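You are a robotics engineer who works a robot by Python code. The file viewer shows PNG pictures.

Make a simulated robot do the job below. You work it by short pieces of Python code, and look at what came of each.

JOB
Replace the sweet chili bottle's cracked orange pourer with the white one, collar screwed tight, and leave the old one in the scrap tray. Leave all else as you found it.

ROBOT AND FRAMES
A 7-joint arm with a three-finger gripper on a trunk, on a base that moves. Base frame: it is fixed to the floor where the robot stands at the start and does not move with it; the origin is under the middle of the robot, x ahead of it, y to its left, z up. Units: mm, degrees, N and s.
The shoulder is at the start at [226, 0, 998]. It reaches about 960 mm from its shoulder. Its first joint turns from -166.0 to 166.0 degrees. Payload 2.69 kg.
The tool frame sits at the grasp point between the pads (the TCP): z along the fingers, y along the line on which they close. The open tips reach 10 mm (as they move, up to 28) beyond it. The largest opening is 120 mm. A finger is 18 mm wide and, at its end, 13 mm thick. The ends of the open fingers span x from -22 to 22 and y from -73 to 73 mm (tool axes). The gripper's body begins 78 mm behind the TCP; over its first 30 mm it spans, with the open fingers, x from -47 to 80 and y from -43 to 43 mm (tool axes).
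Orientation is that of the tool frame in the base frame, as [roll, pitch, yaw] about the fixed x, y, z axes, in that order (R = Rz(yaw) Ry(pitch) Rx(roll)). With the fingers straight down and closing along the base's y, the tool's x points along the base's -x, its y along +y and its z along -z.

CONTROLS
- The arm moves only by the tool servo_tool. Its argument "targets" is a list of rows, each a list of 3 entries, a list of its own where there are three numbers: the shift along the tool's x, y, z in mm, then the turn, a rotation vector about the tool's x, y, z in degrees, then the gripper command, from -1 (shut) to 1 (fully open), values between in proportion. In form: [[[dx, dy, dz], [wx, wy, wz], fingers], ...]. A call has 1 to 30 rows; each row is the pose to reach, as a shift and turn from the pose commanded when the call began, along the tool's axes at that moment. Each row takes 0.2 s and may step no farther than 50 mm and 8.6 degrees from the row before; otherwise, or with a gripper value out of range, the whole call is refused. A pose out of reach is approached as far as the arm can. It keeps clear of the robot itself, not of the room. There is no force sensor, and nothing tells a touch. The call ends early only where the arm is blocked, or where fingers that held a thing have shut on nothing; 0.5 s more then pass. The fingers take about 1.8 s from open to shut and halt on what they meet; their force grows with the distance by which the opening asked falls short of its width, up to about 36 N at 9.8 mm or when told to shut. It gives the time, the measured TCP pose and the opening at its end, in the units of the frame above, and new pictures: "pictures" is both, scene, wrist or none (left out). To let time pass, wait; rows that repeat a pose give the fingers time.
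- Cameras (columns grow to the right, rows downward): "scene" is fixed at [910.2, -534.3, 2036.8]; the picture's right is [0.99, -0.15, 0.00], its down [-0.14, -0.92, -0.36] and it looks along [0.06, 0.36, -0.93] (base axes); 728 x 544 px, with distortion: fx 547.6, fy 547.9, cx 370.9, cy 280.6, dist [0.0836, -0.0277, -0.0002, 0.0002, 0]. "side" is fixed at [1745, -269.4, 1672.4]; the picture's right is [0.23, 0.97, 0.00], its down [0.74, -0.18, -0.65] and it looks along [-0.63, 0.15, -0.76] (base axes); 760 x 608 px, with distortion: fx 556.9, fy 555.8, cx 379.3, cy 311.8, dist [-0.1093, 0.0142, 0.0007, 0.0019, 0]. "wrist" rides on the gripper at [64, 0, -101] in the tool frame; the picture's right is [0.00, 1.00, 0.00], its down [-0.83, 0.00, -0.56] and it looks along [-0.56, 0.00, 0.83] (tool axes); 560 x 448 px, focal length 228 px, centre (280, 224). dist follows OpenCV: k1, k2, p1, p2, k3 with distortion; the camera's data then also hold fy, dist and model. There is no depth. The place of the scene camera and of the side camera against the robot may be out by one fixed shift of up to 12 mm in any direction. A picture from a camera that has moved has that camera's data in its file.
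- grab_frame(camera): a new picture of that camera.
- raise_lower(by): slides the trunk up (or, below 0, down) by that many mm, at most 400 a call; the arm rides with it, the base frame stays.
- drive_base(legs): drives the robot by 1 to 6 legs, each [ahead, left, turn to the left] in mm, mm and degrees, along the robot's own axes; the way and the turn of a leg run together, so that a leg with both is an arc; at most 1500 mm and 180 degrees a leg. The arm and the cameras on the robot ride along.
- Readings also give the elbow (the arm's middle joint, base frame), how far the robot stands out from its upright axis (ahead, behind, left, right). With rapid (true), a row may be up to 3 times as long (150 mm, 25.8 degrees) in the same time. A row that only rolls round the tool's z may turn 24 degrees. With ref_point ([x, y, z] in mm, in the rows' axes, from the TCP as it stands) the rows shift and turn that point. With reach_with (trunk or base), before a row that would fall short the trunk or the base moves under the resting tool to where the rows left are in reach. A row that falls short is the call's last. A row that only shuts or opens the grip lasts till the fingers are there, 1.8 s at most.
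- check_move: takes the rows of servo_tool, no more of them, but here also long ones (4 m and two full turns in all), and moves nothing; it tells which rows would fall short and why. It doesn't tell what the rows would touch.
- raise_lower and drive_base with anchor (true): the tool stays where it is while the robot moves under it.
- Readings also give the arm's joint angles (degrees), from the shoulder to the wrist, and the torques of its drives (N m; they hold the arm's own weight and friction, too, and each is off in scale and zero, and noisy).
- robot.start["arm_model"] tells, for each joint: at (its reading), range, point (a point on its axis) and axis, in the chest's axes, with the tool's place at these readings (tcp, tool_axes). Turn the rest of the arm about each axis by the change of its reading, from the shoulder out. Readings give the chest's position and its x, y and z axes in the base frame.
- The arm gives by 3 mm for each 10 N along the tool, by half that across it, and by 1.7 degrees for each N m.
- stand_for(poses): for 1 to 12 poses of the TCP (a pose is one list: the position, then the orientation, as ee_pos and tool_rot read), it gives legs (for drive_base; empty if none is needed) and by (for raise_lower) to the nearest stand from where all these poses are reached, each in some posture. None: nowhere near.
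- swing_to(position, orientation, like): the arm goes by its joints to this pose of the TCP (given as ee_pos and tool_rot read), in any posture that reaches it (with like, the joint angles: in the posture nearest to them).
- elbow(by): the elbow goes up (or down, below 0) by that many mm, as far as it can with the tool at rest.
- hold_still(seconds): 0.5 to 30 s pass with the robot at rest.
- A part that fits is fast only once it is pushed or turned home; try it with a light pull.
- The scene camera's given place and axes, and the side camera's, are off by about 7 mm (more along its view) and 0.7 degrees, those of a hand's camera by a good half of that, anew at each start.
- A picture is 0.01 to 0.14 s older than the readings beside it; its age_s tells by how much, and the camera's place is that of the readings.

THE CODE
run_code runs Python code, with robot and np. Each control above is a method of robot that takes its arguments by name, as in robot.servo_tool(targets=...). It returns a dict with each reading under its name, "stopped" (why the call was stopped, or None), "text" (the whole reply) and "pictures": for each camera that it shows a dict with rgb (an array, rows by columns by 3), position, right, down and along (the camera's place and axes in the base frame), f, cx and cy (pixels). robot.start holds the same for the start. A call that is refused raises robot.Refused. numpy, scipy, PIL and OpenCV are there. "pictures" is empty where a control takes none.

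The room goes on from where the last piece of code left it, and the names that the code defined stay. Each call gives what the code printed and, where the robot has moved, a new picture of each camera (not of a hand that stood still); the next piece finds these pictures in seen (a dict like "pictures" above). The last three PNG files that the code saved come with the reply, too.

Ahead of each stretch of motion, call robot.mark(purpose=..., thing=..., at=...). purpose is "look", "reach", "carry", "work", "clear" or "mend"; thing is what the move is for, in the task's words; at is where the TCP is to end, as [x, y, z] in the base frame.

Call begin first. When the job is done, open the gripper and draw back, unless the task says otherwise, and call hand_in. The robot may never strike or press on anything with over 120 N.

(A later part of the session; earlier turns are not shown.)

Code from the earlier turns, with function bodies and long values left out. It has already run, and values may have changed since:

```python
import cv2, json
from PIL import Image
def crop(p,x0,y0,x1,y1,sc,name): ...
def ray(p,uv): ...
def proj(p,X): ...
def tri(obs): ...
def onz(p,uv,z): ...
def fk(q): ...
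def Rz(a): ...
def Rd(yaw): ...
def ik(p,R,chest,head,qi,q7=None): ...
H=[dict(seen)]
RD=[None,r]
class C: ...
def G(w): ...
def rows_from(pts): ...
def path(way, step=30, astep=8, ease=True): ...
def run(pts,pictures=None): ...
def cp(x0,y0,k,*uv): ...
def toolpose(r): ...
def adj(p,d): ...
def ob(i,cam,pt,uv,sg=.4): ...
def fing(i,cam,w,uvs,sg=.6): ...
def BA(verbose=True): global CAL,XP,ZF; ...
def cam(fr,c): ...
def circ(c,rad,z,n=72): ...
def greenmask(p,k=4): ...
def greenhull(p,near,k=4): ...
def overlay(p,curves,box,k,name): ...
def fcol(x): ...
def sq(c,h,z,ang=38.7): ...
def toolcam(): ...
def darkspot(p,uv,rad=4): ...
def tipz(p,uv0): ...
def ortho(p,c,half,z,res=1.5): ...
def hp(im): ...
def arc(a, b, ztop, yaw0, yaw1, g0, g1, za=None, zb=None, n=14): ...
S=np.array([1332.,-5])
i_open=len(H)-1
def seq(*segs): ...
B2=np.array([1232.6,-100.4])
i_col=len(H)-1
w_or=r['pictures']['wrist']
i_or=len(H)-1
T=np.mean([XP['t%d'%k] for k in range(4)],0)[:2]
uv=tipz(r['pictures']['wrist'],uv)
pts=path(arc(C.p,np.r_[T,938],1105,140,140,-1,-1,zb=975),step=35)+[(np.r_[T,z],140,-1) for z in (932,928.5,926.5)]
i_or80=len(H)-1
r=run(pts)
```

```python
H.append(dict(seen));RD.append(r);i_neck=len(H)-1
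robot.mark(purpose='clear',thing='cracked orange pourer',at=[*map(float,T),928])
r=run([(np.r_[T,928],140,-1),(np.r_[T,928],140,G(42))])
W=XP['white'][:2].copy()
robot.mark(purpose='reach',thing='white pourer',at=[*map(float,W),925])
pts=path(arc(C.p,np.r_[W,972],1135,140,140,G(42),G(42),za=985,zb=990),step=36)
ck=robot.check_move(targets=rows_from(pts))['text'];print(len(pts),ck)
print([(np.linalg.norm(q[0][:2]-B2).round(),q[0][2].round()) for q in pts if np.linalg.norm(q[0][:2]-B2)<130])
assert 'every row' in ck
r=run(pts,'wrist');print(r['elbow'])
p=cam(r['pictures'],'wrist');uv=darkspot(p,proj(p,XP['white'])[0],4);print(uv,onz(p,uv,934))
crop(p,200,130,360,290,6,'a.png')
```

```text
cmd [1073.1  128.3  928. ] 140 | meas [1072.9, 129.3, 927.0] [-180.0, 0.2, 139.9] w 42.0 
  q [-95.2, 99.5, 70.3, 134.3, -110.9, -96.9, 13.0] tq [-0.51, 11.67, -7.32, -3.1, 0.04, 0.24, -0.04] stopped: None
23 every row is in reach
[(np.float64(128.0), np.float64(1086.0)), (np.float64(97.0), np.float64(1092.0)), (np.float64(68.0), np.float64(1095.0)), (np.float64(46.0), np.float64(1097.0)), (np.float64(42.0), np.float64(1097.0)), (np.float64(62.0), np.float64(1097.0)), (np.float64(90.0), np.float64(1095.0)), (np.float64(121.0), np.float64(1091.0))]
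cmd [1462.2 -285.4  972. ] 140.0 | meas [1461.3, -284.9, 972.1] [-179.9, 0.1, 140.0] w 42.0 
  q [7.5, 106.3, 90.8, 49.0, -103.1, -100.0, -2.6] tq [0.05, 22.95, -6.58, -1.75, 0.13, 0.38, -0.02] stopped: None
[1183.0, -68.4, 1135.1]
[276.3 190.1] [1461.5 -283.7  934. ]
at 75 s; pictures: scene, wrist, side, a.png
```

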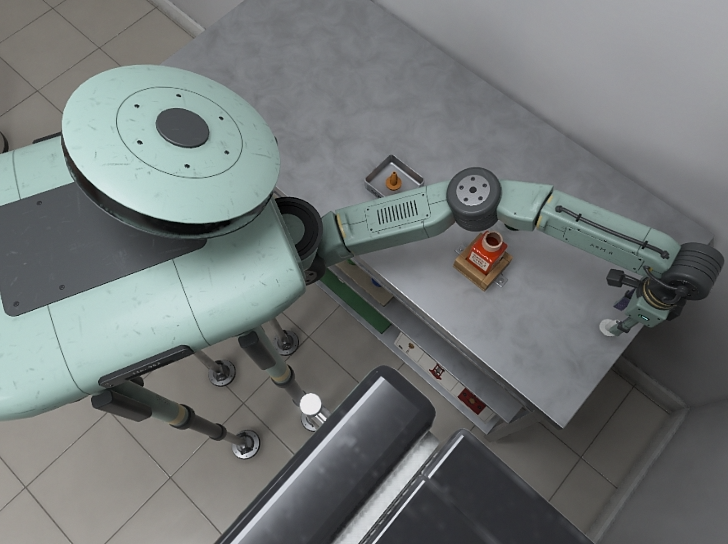

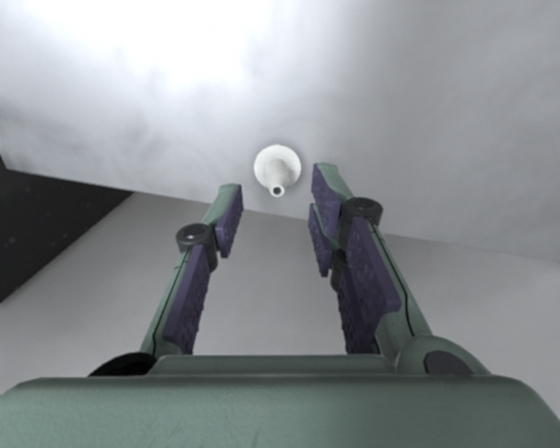

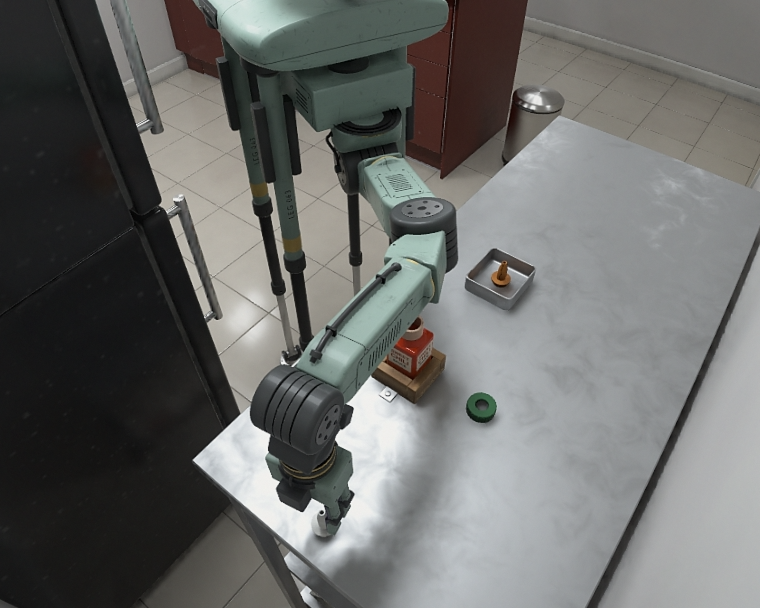

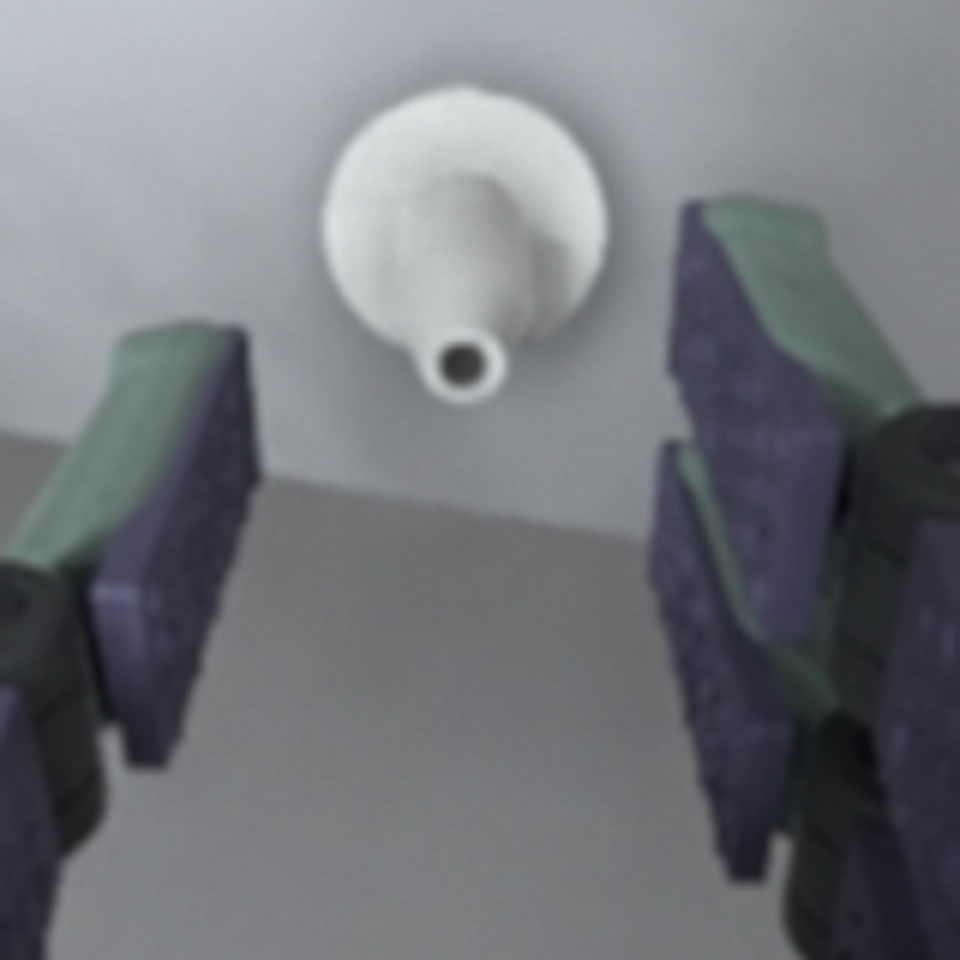

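```python
H.append(dict(seen));RD.append(r)
d=onz(toolcam(),uv,971.6-935)-[0,.3,0];print(d)
W=(C.p+Rd(140)@d)[:2];print(W)
robot.mark(purpose='reach',thing='white pourer',at=[*map(float,W),925.5])
r=run(path([(np.r_[W,955],140,G(42)),(np.r_[W,925.5],140,G(36))],step=15),'wrist');print(r['elbow']);uv=tipz(r['pictures']['wrist'],(276,230.5))
crop(r['pictures']['wrist'],200,130,360,290,6,'a.png')
assert np.linalg.norm(uv-[276,230.5])<3.5
r=run([(C.p,140,-1)],'wrist');uv=tipz(r['pictures']['wrist'],uv)
crop(r['pictures']['wrist'],200,130,360,290,6,'b.png')
```

```text
[-0.8 -0.6 36.6]
[1462.4 -286.4]
cmd [1462.4 -286.4  925.5] 140.0 | meas [1461.5, -287.1, 924.5] [-179.9, -0.1, 139.9] w 34.9 
  q [6.0, 103.1, 92.5, 53.2, -102.2, -95.9, -4.4] tq [-0.95, 23.16, -7.15, -1.8, 0.08, 0.28, -0.05] stopped: None
[1184.0, -61.4, 1117.5]
tip px [276.9 229. ] on tool axis [ 0.   0.8 -8.7]
cmd [1462.4 -286.4  925.5] 140 | meas [1461.5, -287.1, 924.5] [-179.9, -0.1, 139.9] w 15.9 
  q [6.0, 103.1, 92.5, 53.1, -102.2, -95.9, -4.4] tq [-0.89, 22.85, -7.13, -1.45, 0.07, 0.25, -0.04] stopped: None
tip px [275.3 229. ] on tool axis [-0.   0.  -8.7]
at 78 s; pictures: scene, wrist, side, a.png, b.png
```

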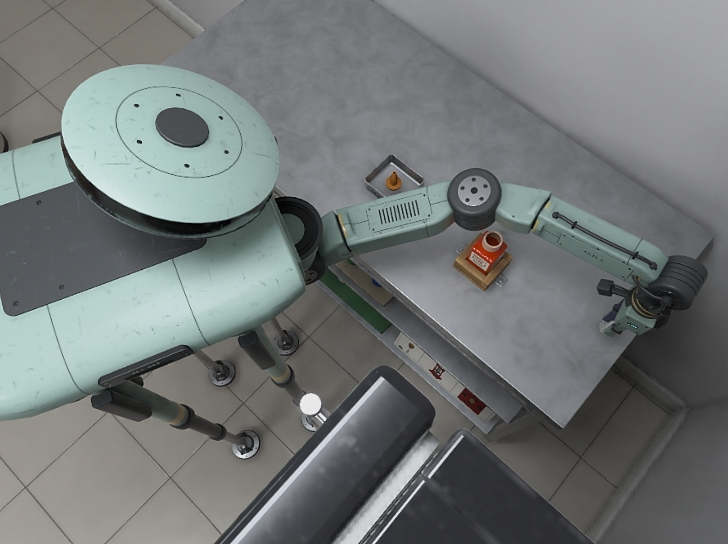

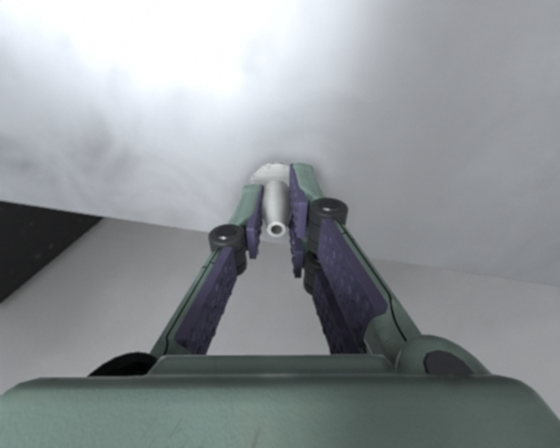

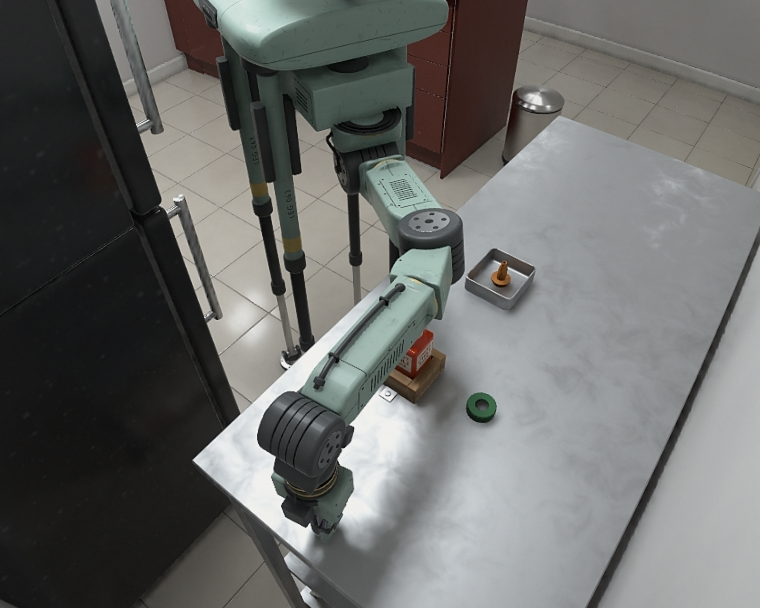

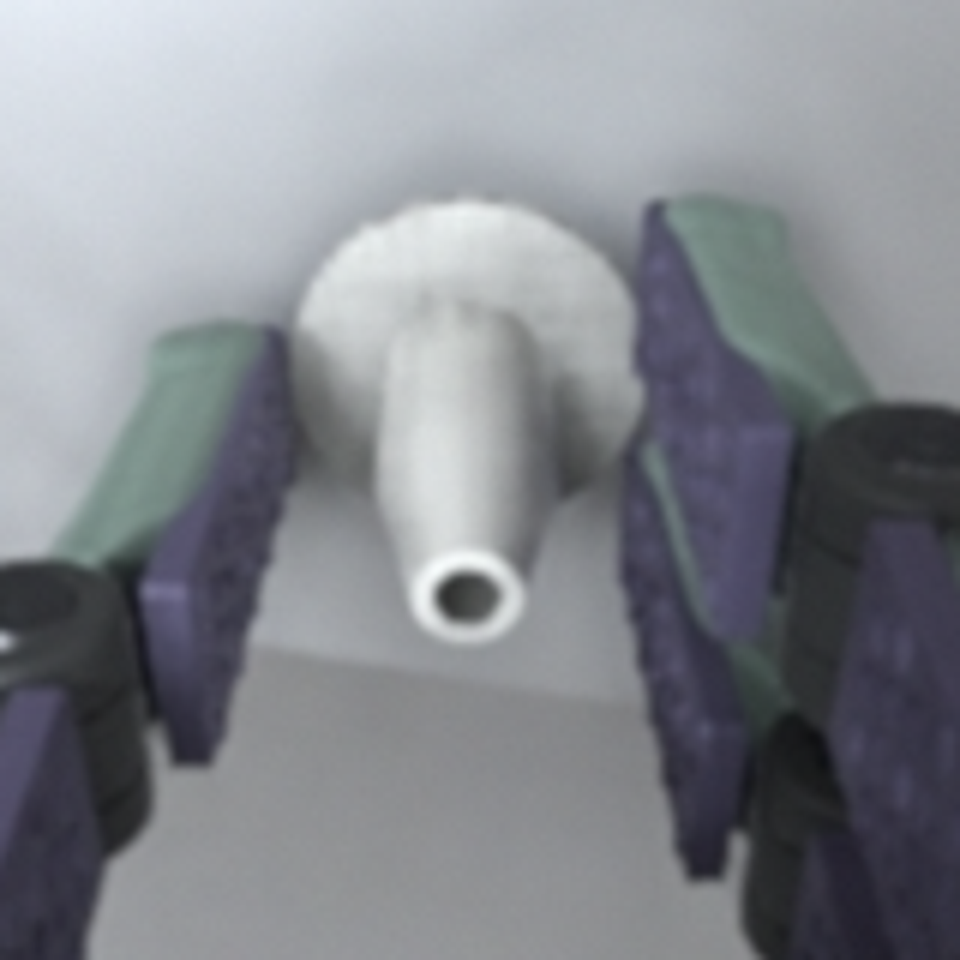

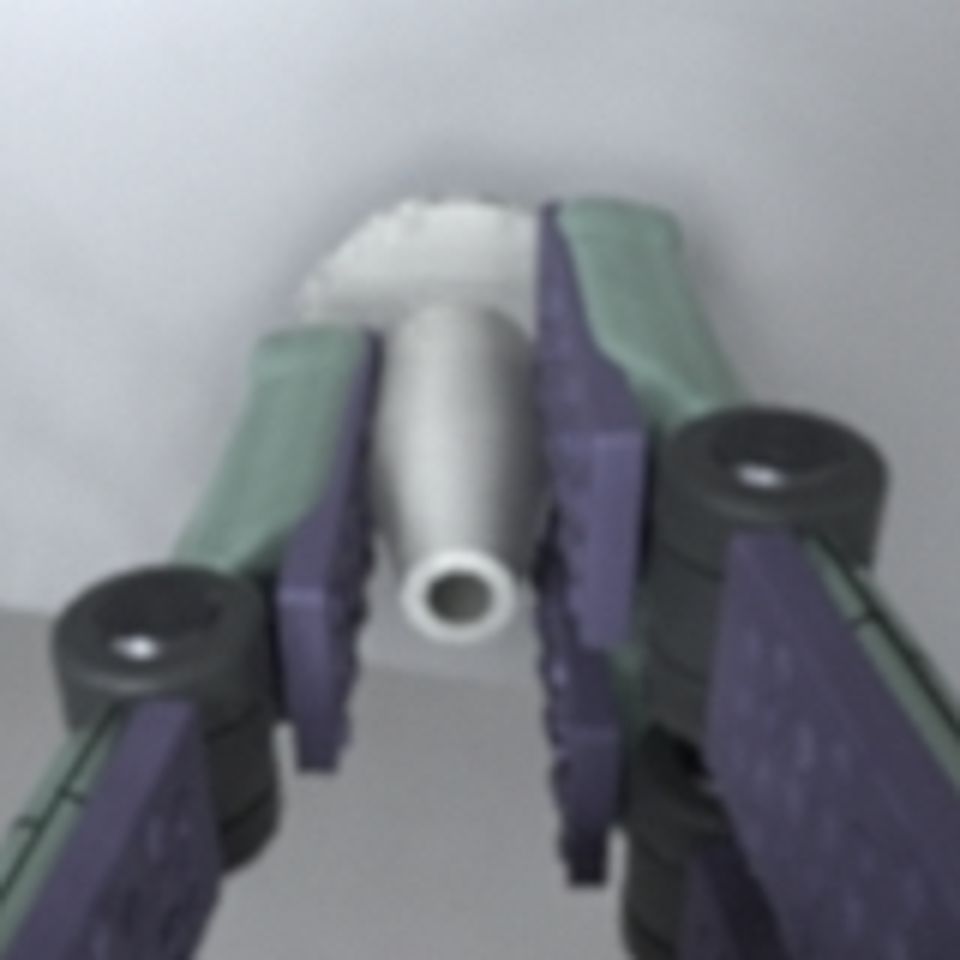

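```python
H.append(dict(seen));RD.append(r)
robot.mark(purpose='carry',thing='white pourer',at=[*map(float,B2),1050])
pts=path(arc(C.p,np.r_[B2,1080],1122,140,140,-1,-1,za=950,zb=1086),step=32)
ck=robot.check_move(targets=rows_from(pts))['text'];print(len(pts),ck)
print([(np.linalg.norm(q[0][:2]-B2).round(),q[0][2].round()) for q in pts if np.linalg.norm(q[0][:2]-B2)<130])
assert 'every row' in ck
r=run(pts,'wrist');uv=tipz(r['pictures']['wrist'],uv)
def pair(a,b,box,k,name):
    x0,y0,x1,y1=box
    Image.fromarray(np.hstack([cv2.resize(np.ascontiguousarray(p['rgb'][y0:y1,x0:x1]),None,fx=k,fy=k,interpolation=cv2.INTER_CUBIC) for p in (a,b)])).save(name)
def grab(c): return robot.grab_frame(camera=c)['pictures'][c]
pair(H[i_or80]['wrist'],r['pictures']['wrist'],(235,105,325,245),7,'a.png')
pair(H[i_or80]['side'],grab('side'),(385,275,445,355),11,'b.png')
```

```text
15 every row is in reach
[(np.float64(110.0), np.float64(1102.0)), (np.float64(79.0), np.float64(1105.0)), (np.float64(49.0), np.float64(1104.0)), (np.float64(19.0), np.float64(1100.0)), (np.float64(2.0), np.float64(1089.0)), (np.float64(0.0), np.float64(1080.0))]
cmd [1232.6 -100.4 1080. ] 140.0 | meas [1232.3, -99.9, 1080.3] [-179.9, -0.1, 139.9] w 15.9 
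  q [-43.1, 114.7, 64.0, 105.9, -122.3, -105.7, -18.1] tq [-0.61, 12.06, -7.52, -4.59, 0.11, 0.14, -0.01] stopped: None
tip px [275.9 229.2] on tool axis [-0.   0.3 -8.9]
at 81 s; pictures: scene, wrist, side, a.png, b.png
```

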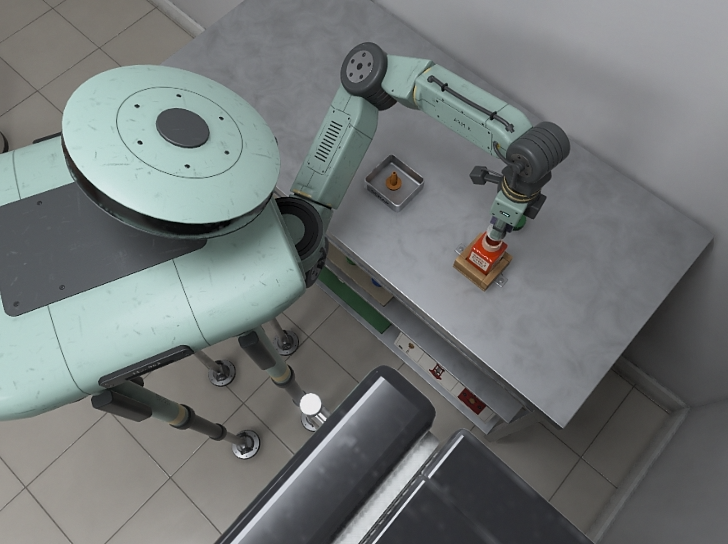

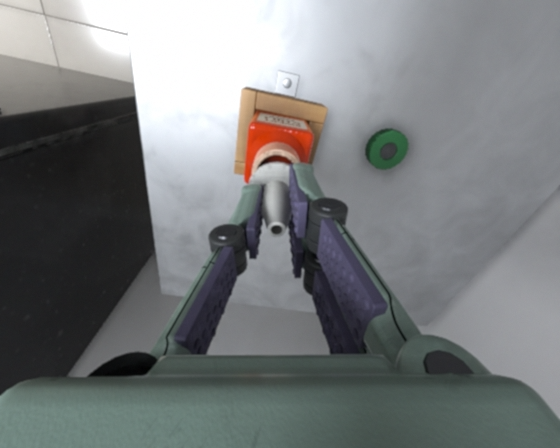

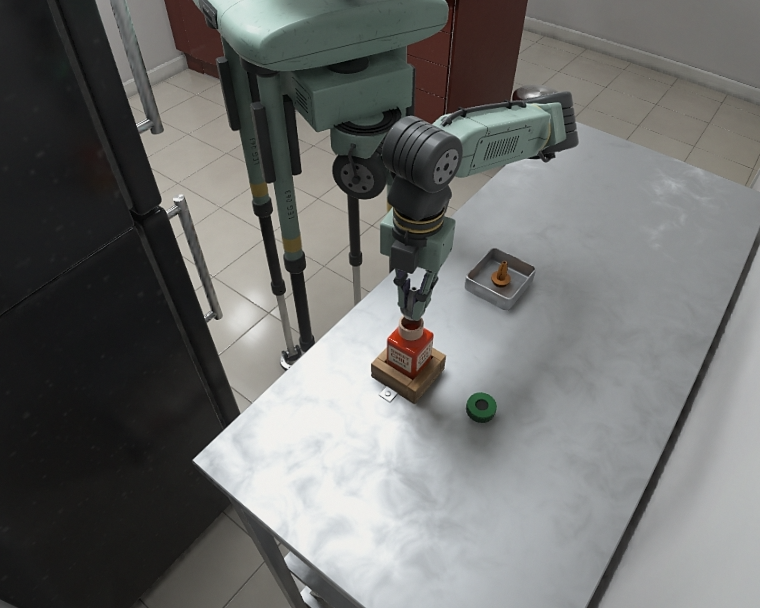

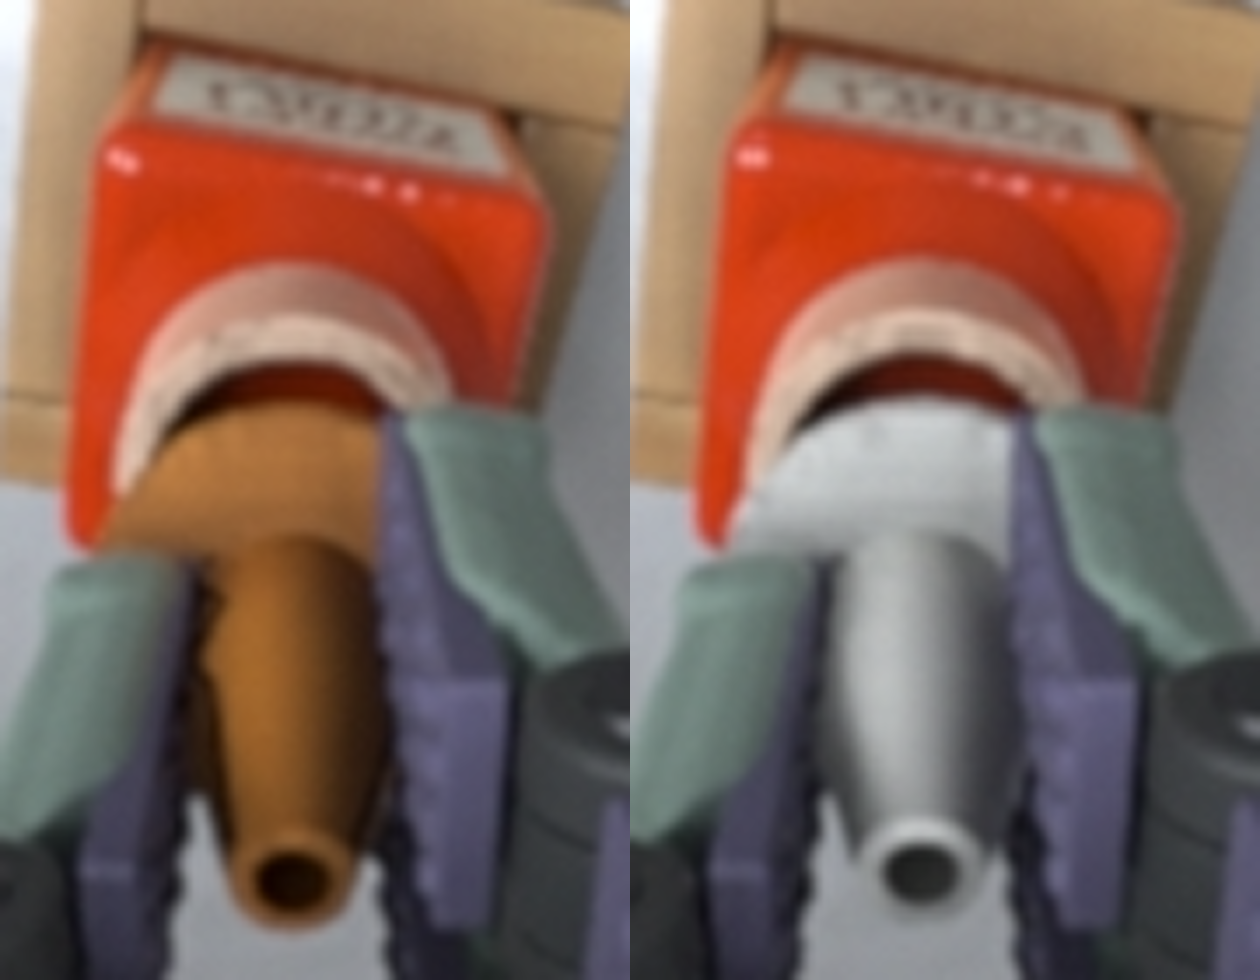

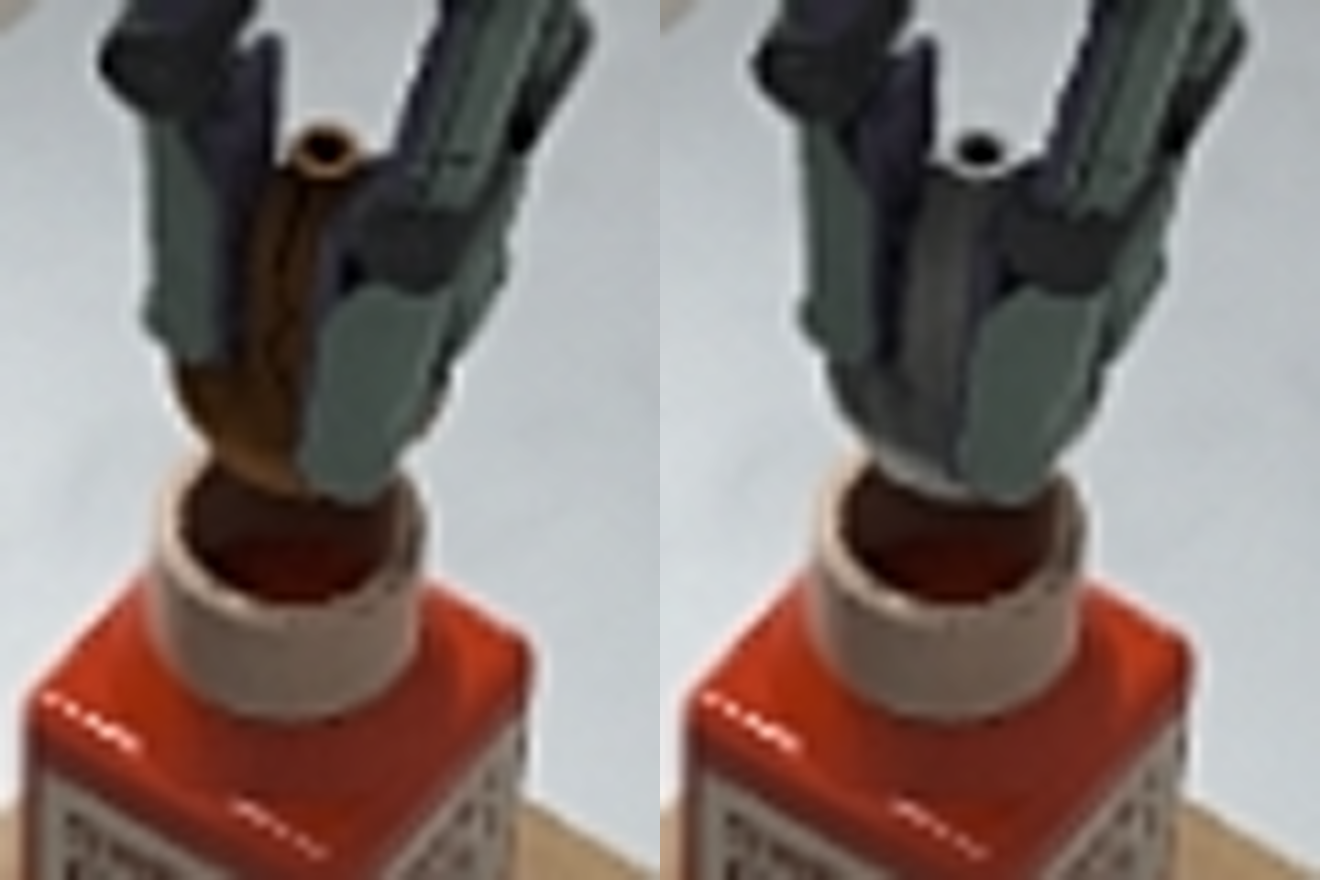

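```python
H.append(dict(seen));RD.append(r)
B3=B2+[-.25,.2]
robot.mark(purpose='work',thing='white pourer (seat in the neck)',at=[*map(float,B3),1049])
r=run([(np.r_[B3,z],140,-1) for z in (1074,1068,1064,1060,1056,1052,1049.5,1048)],'wrist');uv=tipz(r['pictures']['wrist'],uv)
pair(H[i_or]['wrist'],r['pictures']['wrist'],(235,105,325,245),7,'a.png')
pair(H[i_or]['side'],grab('side'),(385,275,445,355),11,'b.png')
```

```text
cmd [1232.3 -100.2 1048. ] 140 | meas [1232.9, -100.9, 1049.9] [-179.9, 0.0, 139.9] w 15.9 
  q [-43.5, 112.1, 65.9, 109.4, -119.8, -103.4, -19.2] tq [-1.91, 12.22, -5.82, -3.37, 0.46, -0.35, -0.11] stopped: None
tip px [275.9 229.3] on tool axis [ 0.   0.3 -8.9]
at 83 s; pictures: scene, wrist, side, a.png, b.png
```

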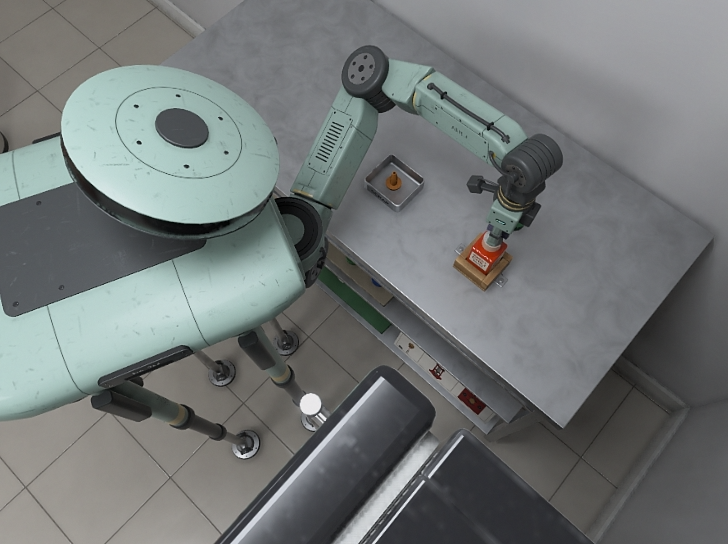

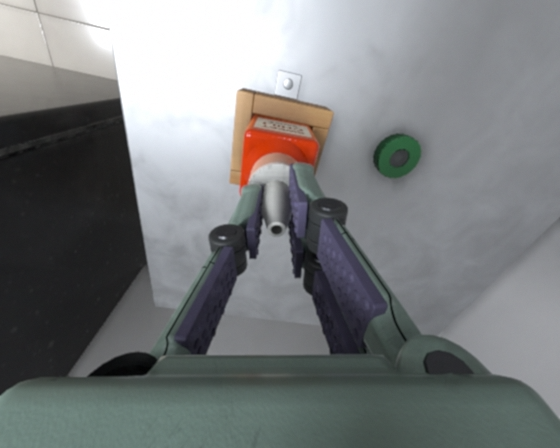

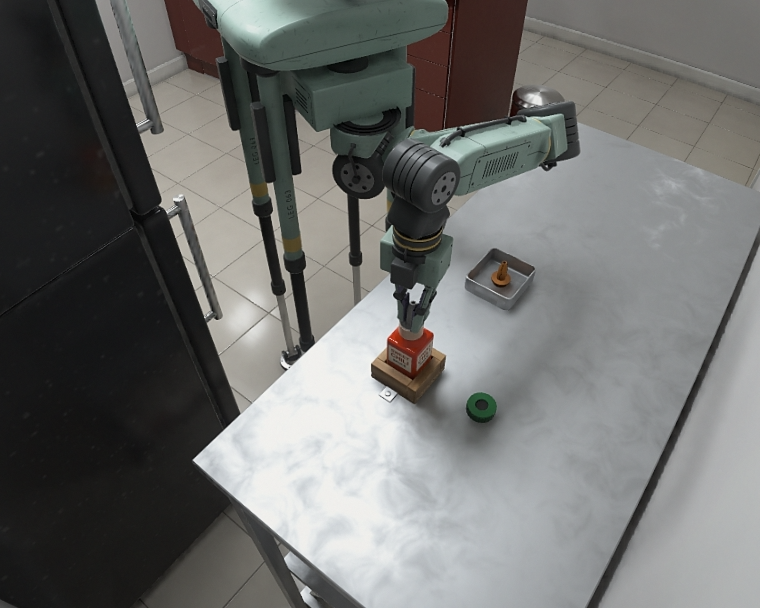

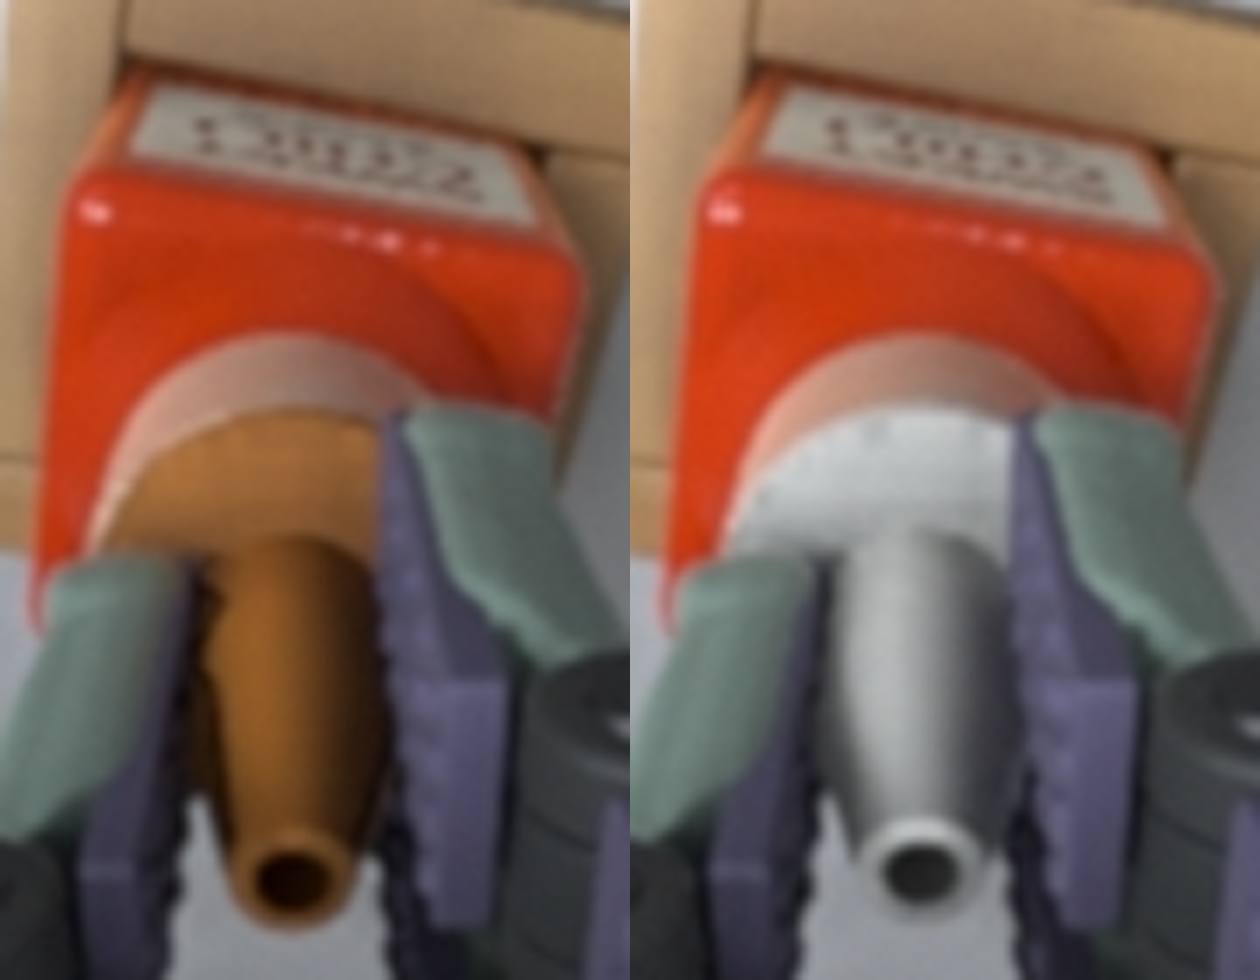

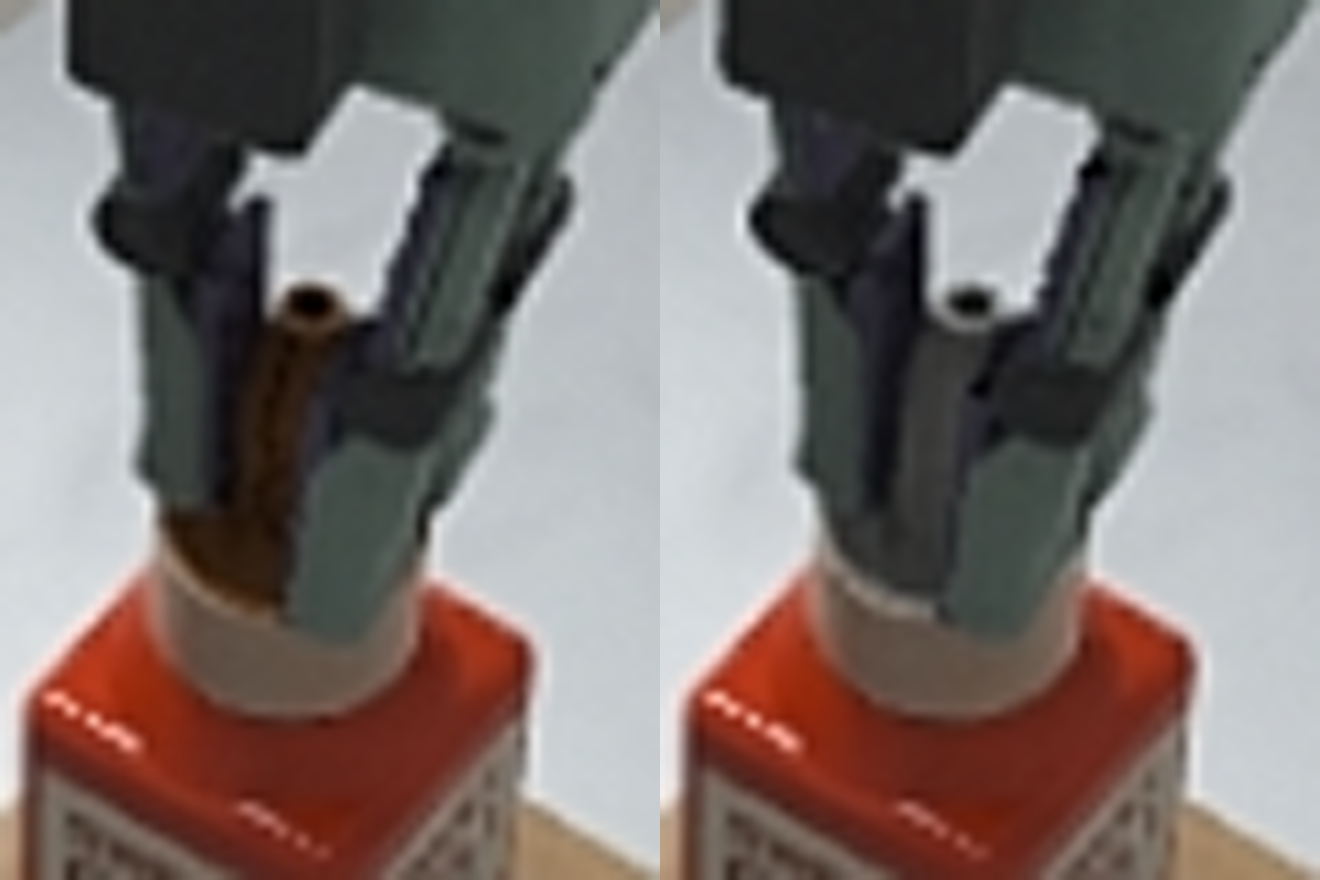

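```python
H.append(dict(seen));RD.append(r)
robot.mark(purpose='clear',thing='white pourer',at=[*map(float,B3),1050.5])
r=run([(np.r_[B3,1050.3],140,-1),(np.r_[B3,1050.3],140,G(40))],'wrist');w_wh=r['pictures']['wrist'];tipz(w_wh,uv)
robot.mark(purpose='reach',thing='collar',at=[*map(float,S),909])
pts=path(arc(C.p,np.r_[S,925],1128,140,165,G(50),G(64),za=1094,zb=990),step=30,ease=False)+[(np.r_[S,z],165,G(64)) for z in (914,909)]
ck=robot.check_move(targets=rows_from(pts))['text'];print(len(pts),ck)
print([(np.linalg.norm(q[0][:2]-B2).round(),q[0][2].round()) for q in pts if np.linalg.norm(q[0][:2]-B2)<130])
assert 'every row' in ck
r=run(pts,'wrist')
pair(H[i_col]['wrist'],r['pictures']['wrist'],(205,145,355,265),5,'a.png')
pair(H[i_open]['side'],grab('side'),(385,285,445,355),11,'b.png')
pair(w_or,w_wh,(235,125,325,245),7,'c.png')
```

```text
cmd [1232.3 -100.2 1050.3] 140 | meas [1232.7, -99.1, 1049.5] [-179.9, 0.0, 139.9] w 40.2 
  q [-43.6, 112.0, 65.8, 109.4, -119.8, -103.5, -19.1] tq [-0.65, 13.45, -7.51, -4.09, 0.04, 0.26, -0.08] stopped: None
tip px [273.4 230.8] on tool axis [  0.   -0.9 -10.2]
14 every row is in reach
[(np.float64(0.0), np.float64(1078.0)), (np.float64(5.0), np.float64(1104.0)), (np.float64(31.0), np.float64(1113.0)), (np.float64(58.0), np.float64(1110.0)), (np.float64(83.0), np.float64(1099.0)), (np.float64(105.0), np.float64(1082.0)), (np.float64(121.0), np.float64(1060.0))]
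cmd [1332.   -5.  909.] 165 | meas [1330.7, -4.7, 907.1] [-179.8, -0.3, 164.9] w 64.1 
  q [-44.7, 103.1, 85.3, 99.6, -104.0, -92.5, -25.6] tq [-0.55, 16.51, -9.53, -1.78, 0.09, 0.31, -0.04] stopped: None
at 87 s; pictures: scene, wrist, side, a.png, b.png, c.png
```

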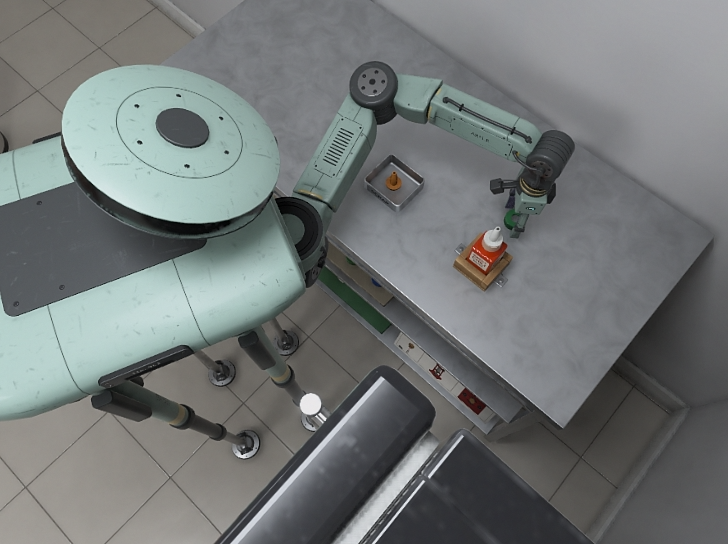

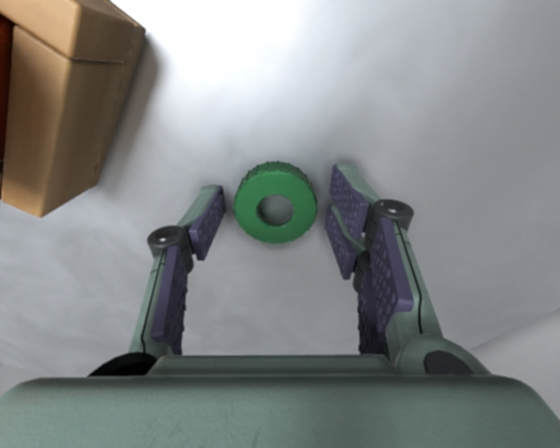

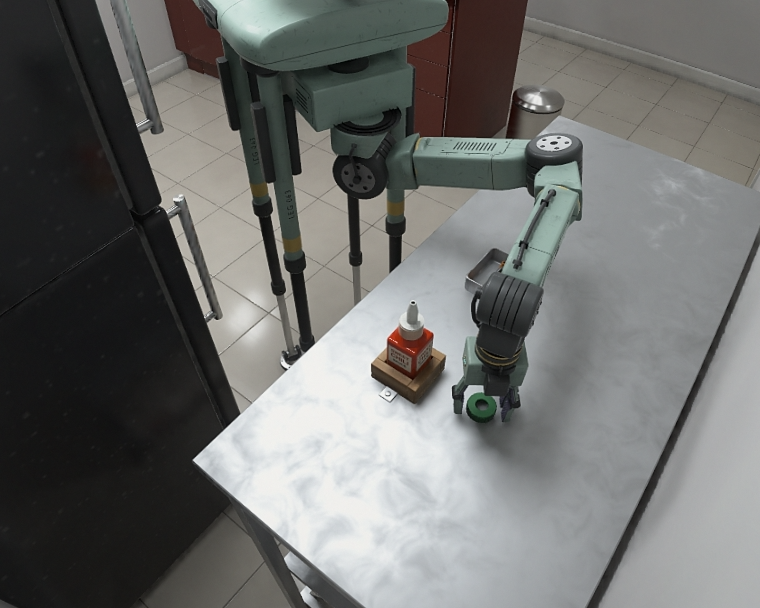

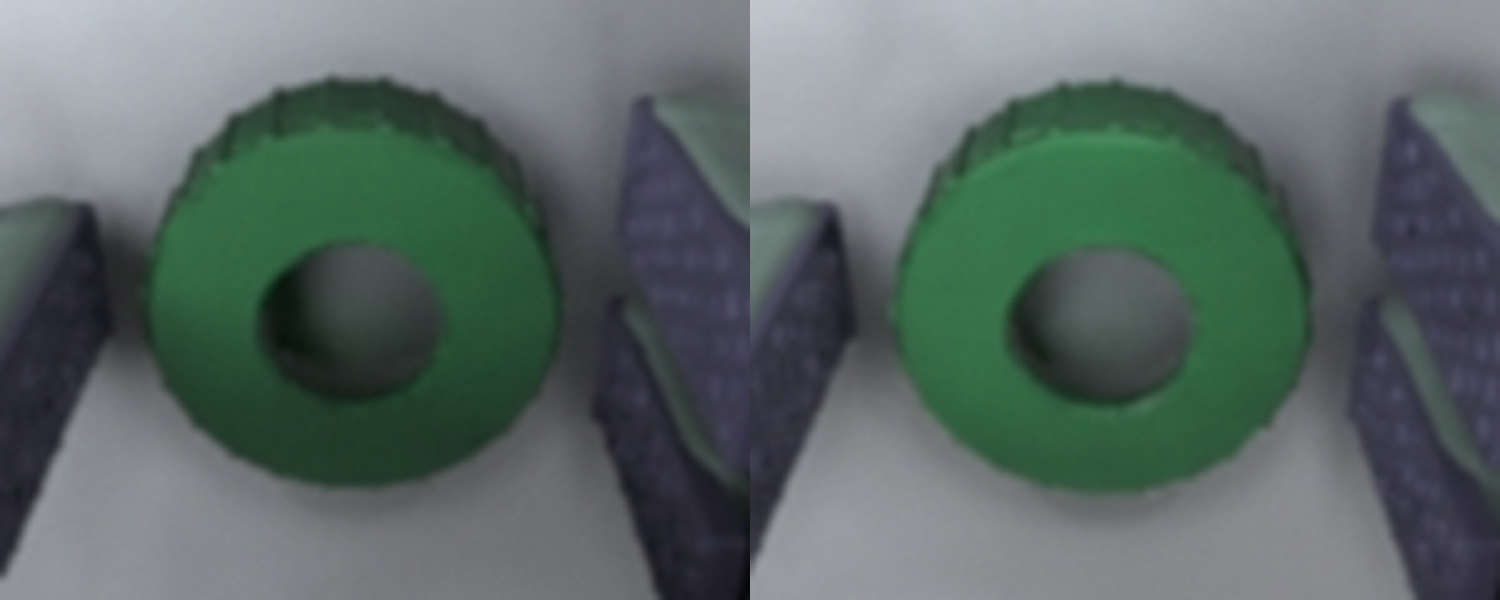

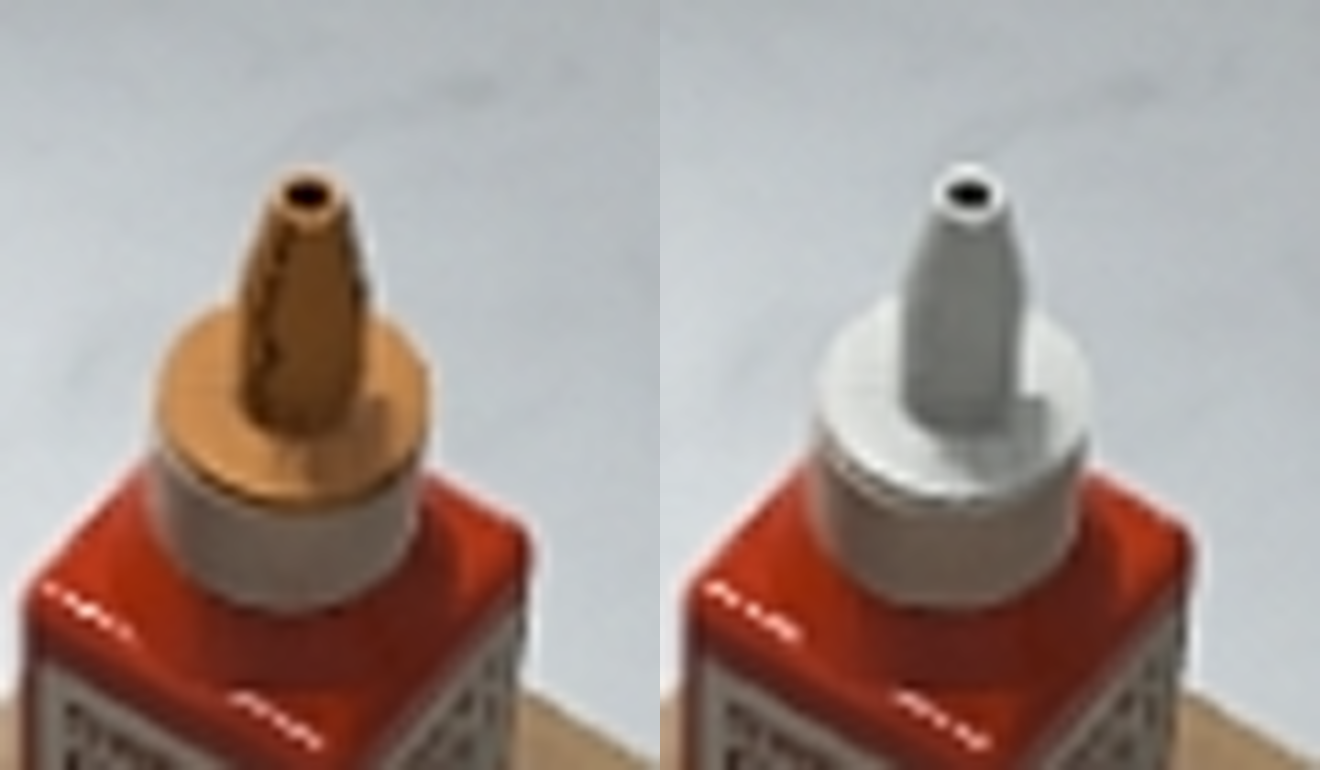

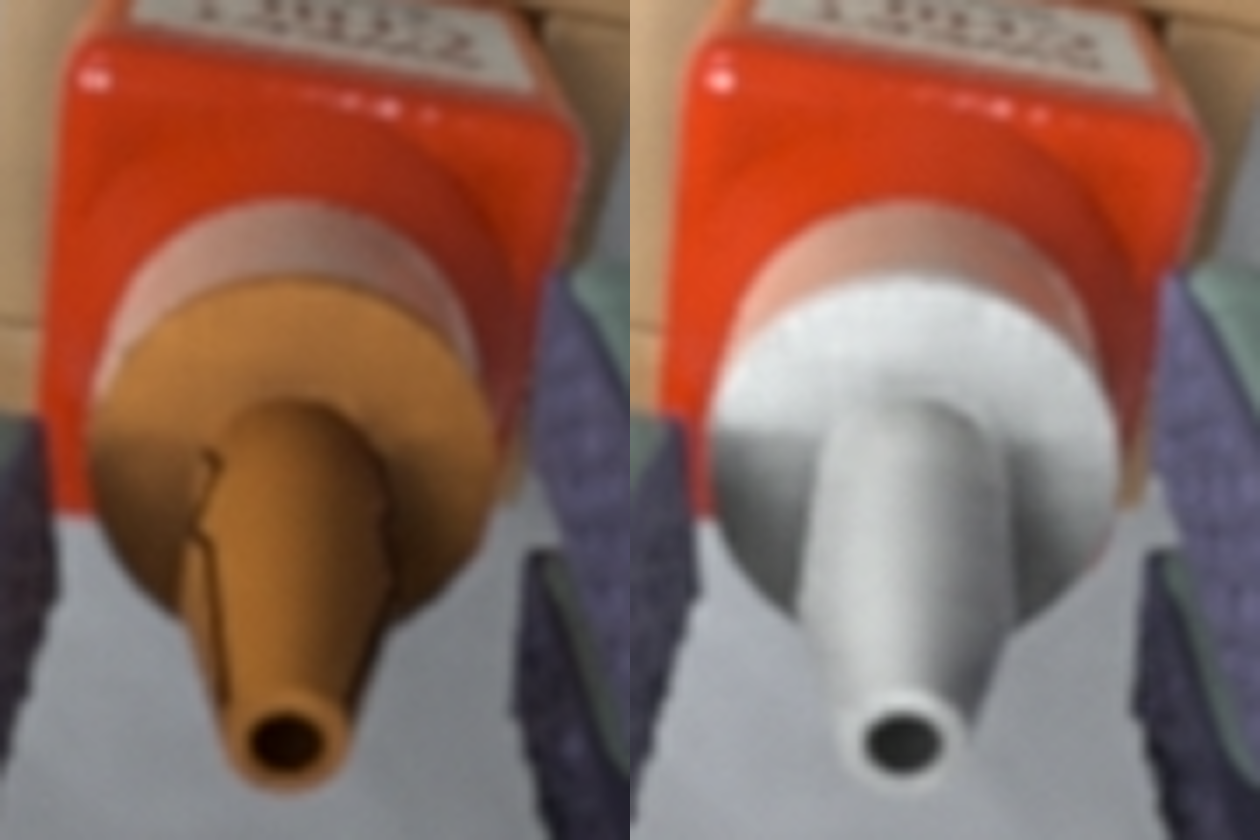

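```python
H.append(dict(seen));RD.append(r)
r=run([(C.p,165,-1)]);assert 44<r['grip_width']<47.5
robot.mark(purpose='carry',thing='collar',at=[*map(float,B2),1043])
way=[(np.r_[S,990],178,-1)]+arc(np.r_[S,990],np.r_[B2,1095],1130,178,283,-1,-1,zb=1102)[1:]
pts=path(way,step=28,astep=8.3)
ck=robot.check_move(targets=rows_from(pts))['text'];print(len(pts),ck)
print([(np.linalg.norm(q[0][:2]-B2).round(),q[0][2].round(),round(q[1])) for q in pts])
assert 'every row' in ck
r=run(pts,'wrist')
pair(H[i_open]['wrist'],r['pictures']['wrist'],(215,135,335,265),6,'a.png')
pair(H[i_open]['side'],grab('side'),(380,265,450,355),10,'b.png')
```

```text
cmd [1332.   -5.  909.] 165 | meas [1331.3, -4.8, 906.9] [-179.9, -0.2, 164.9] w 45.8 
  q [-44.8, 103.1, 85.2, 99.6, -103.9, -92.6, -25.6] tq [-0.69, 15.23, -8.22, -1.65, -0.01, 0.32, -0.05] stopped: None
18 every row is in reach
[(np.float64(138.0), np.float64(922.0), 167), (np.float64(138.0), np.float64(949.0), 171), (np.float64(138.0), np.float64(976.0), 176), (np.float64(137.0), np.float64(1003.0), 182), (np.float64(133.0), np.float64(1029.0), 189), (np.float64(125.0), np.float64(1053.0), 197), (np.float64(115.0), np.float64(1072.0), 205), (np.float64(102.0), np.float64(1087.0), 213), (np.float64(87.0), np.float64(1099.0), 221), (np.float64(72.0), np.float64(1108.0), 229), (np.float64(56.0), np.float64(1113.0), 237), (np.float64(41.0), np.float64(1116.0), 245), (np.float64(27.0), np.float64(1116.0), 253), (np.float64(16.0), np.float64(1115.0), 261), (np.float64(7.0), np.float64(1111.0), 269), (np.float64(2.0), np.float64(1106.0), 277), (np.float64(0.0), np.float64(1102.0), 283), (np.float64(0.0), np.float64(1095.0), 283)]
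cmd [1232.6 -100.4 1095. ] 283.0 | meas [1232.5, -101.1, 1094.5] [180.0, -0.1, -76.9] w 45.8 
  q [-44.6, 118.8, 64.7, 104.1, -125.3, -104.1, -158.7] tq [-1.29, 11.82, -7.57, -4.69, 0.03, 0.38, -0.02] stopped: None
at 92 s; pictures: scene, wrist, side, a.png, b.png
```

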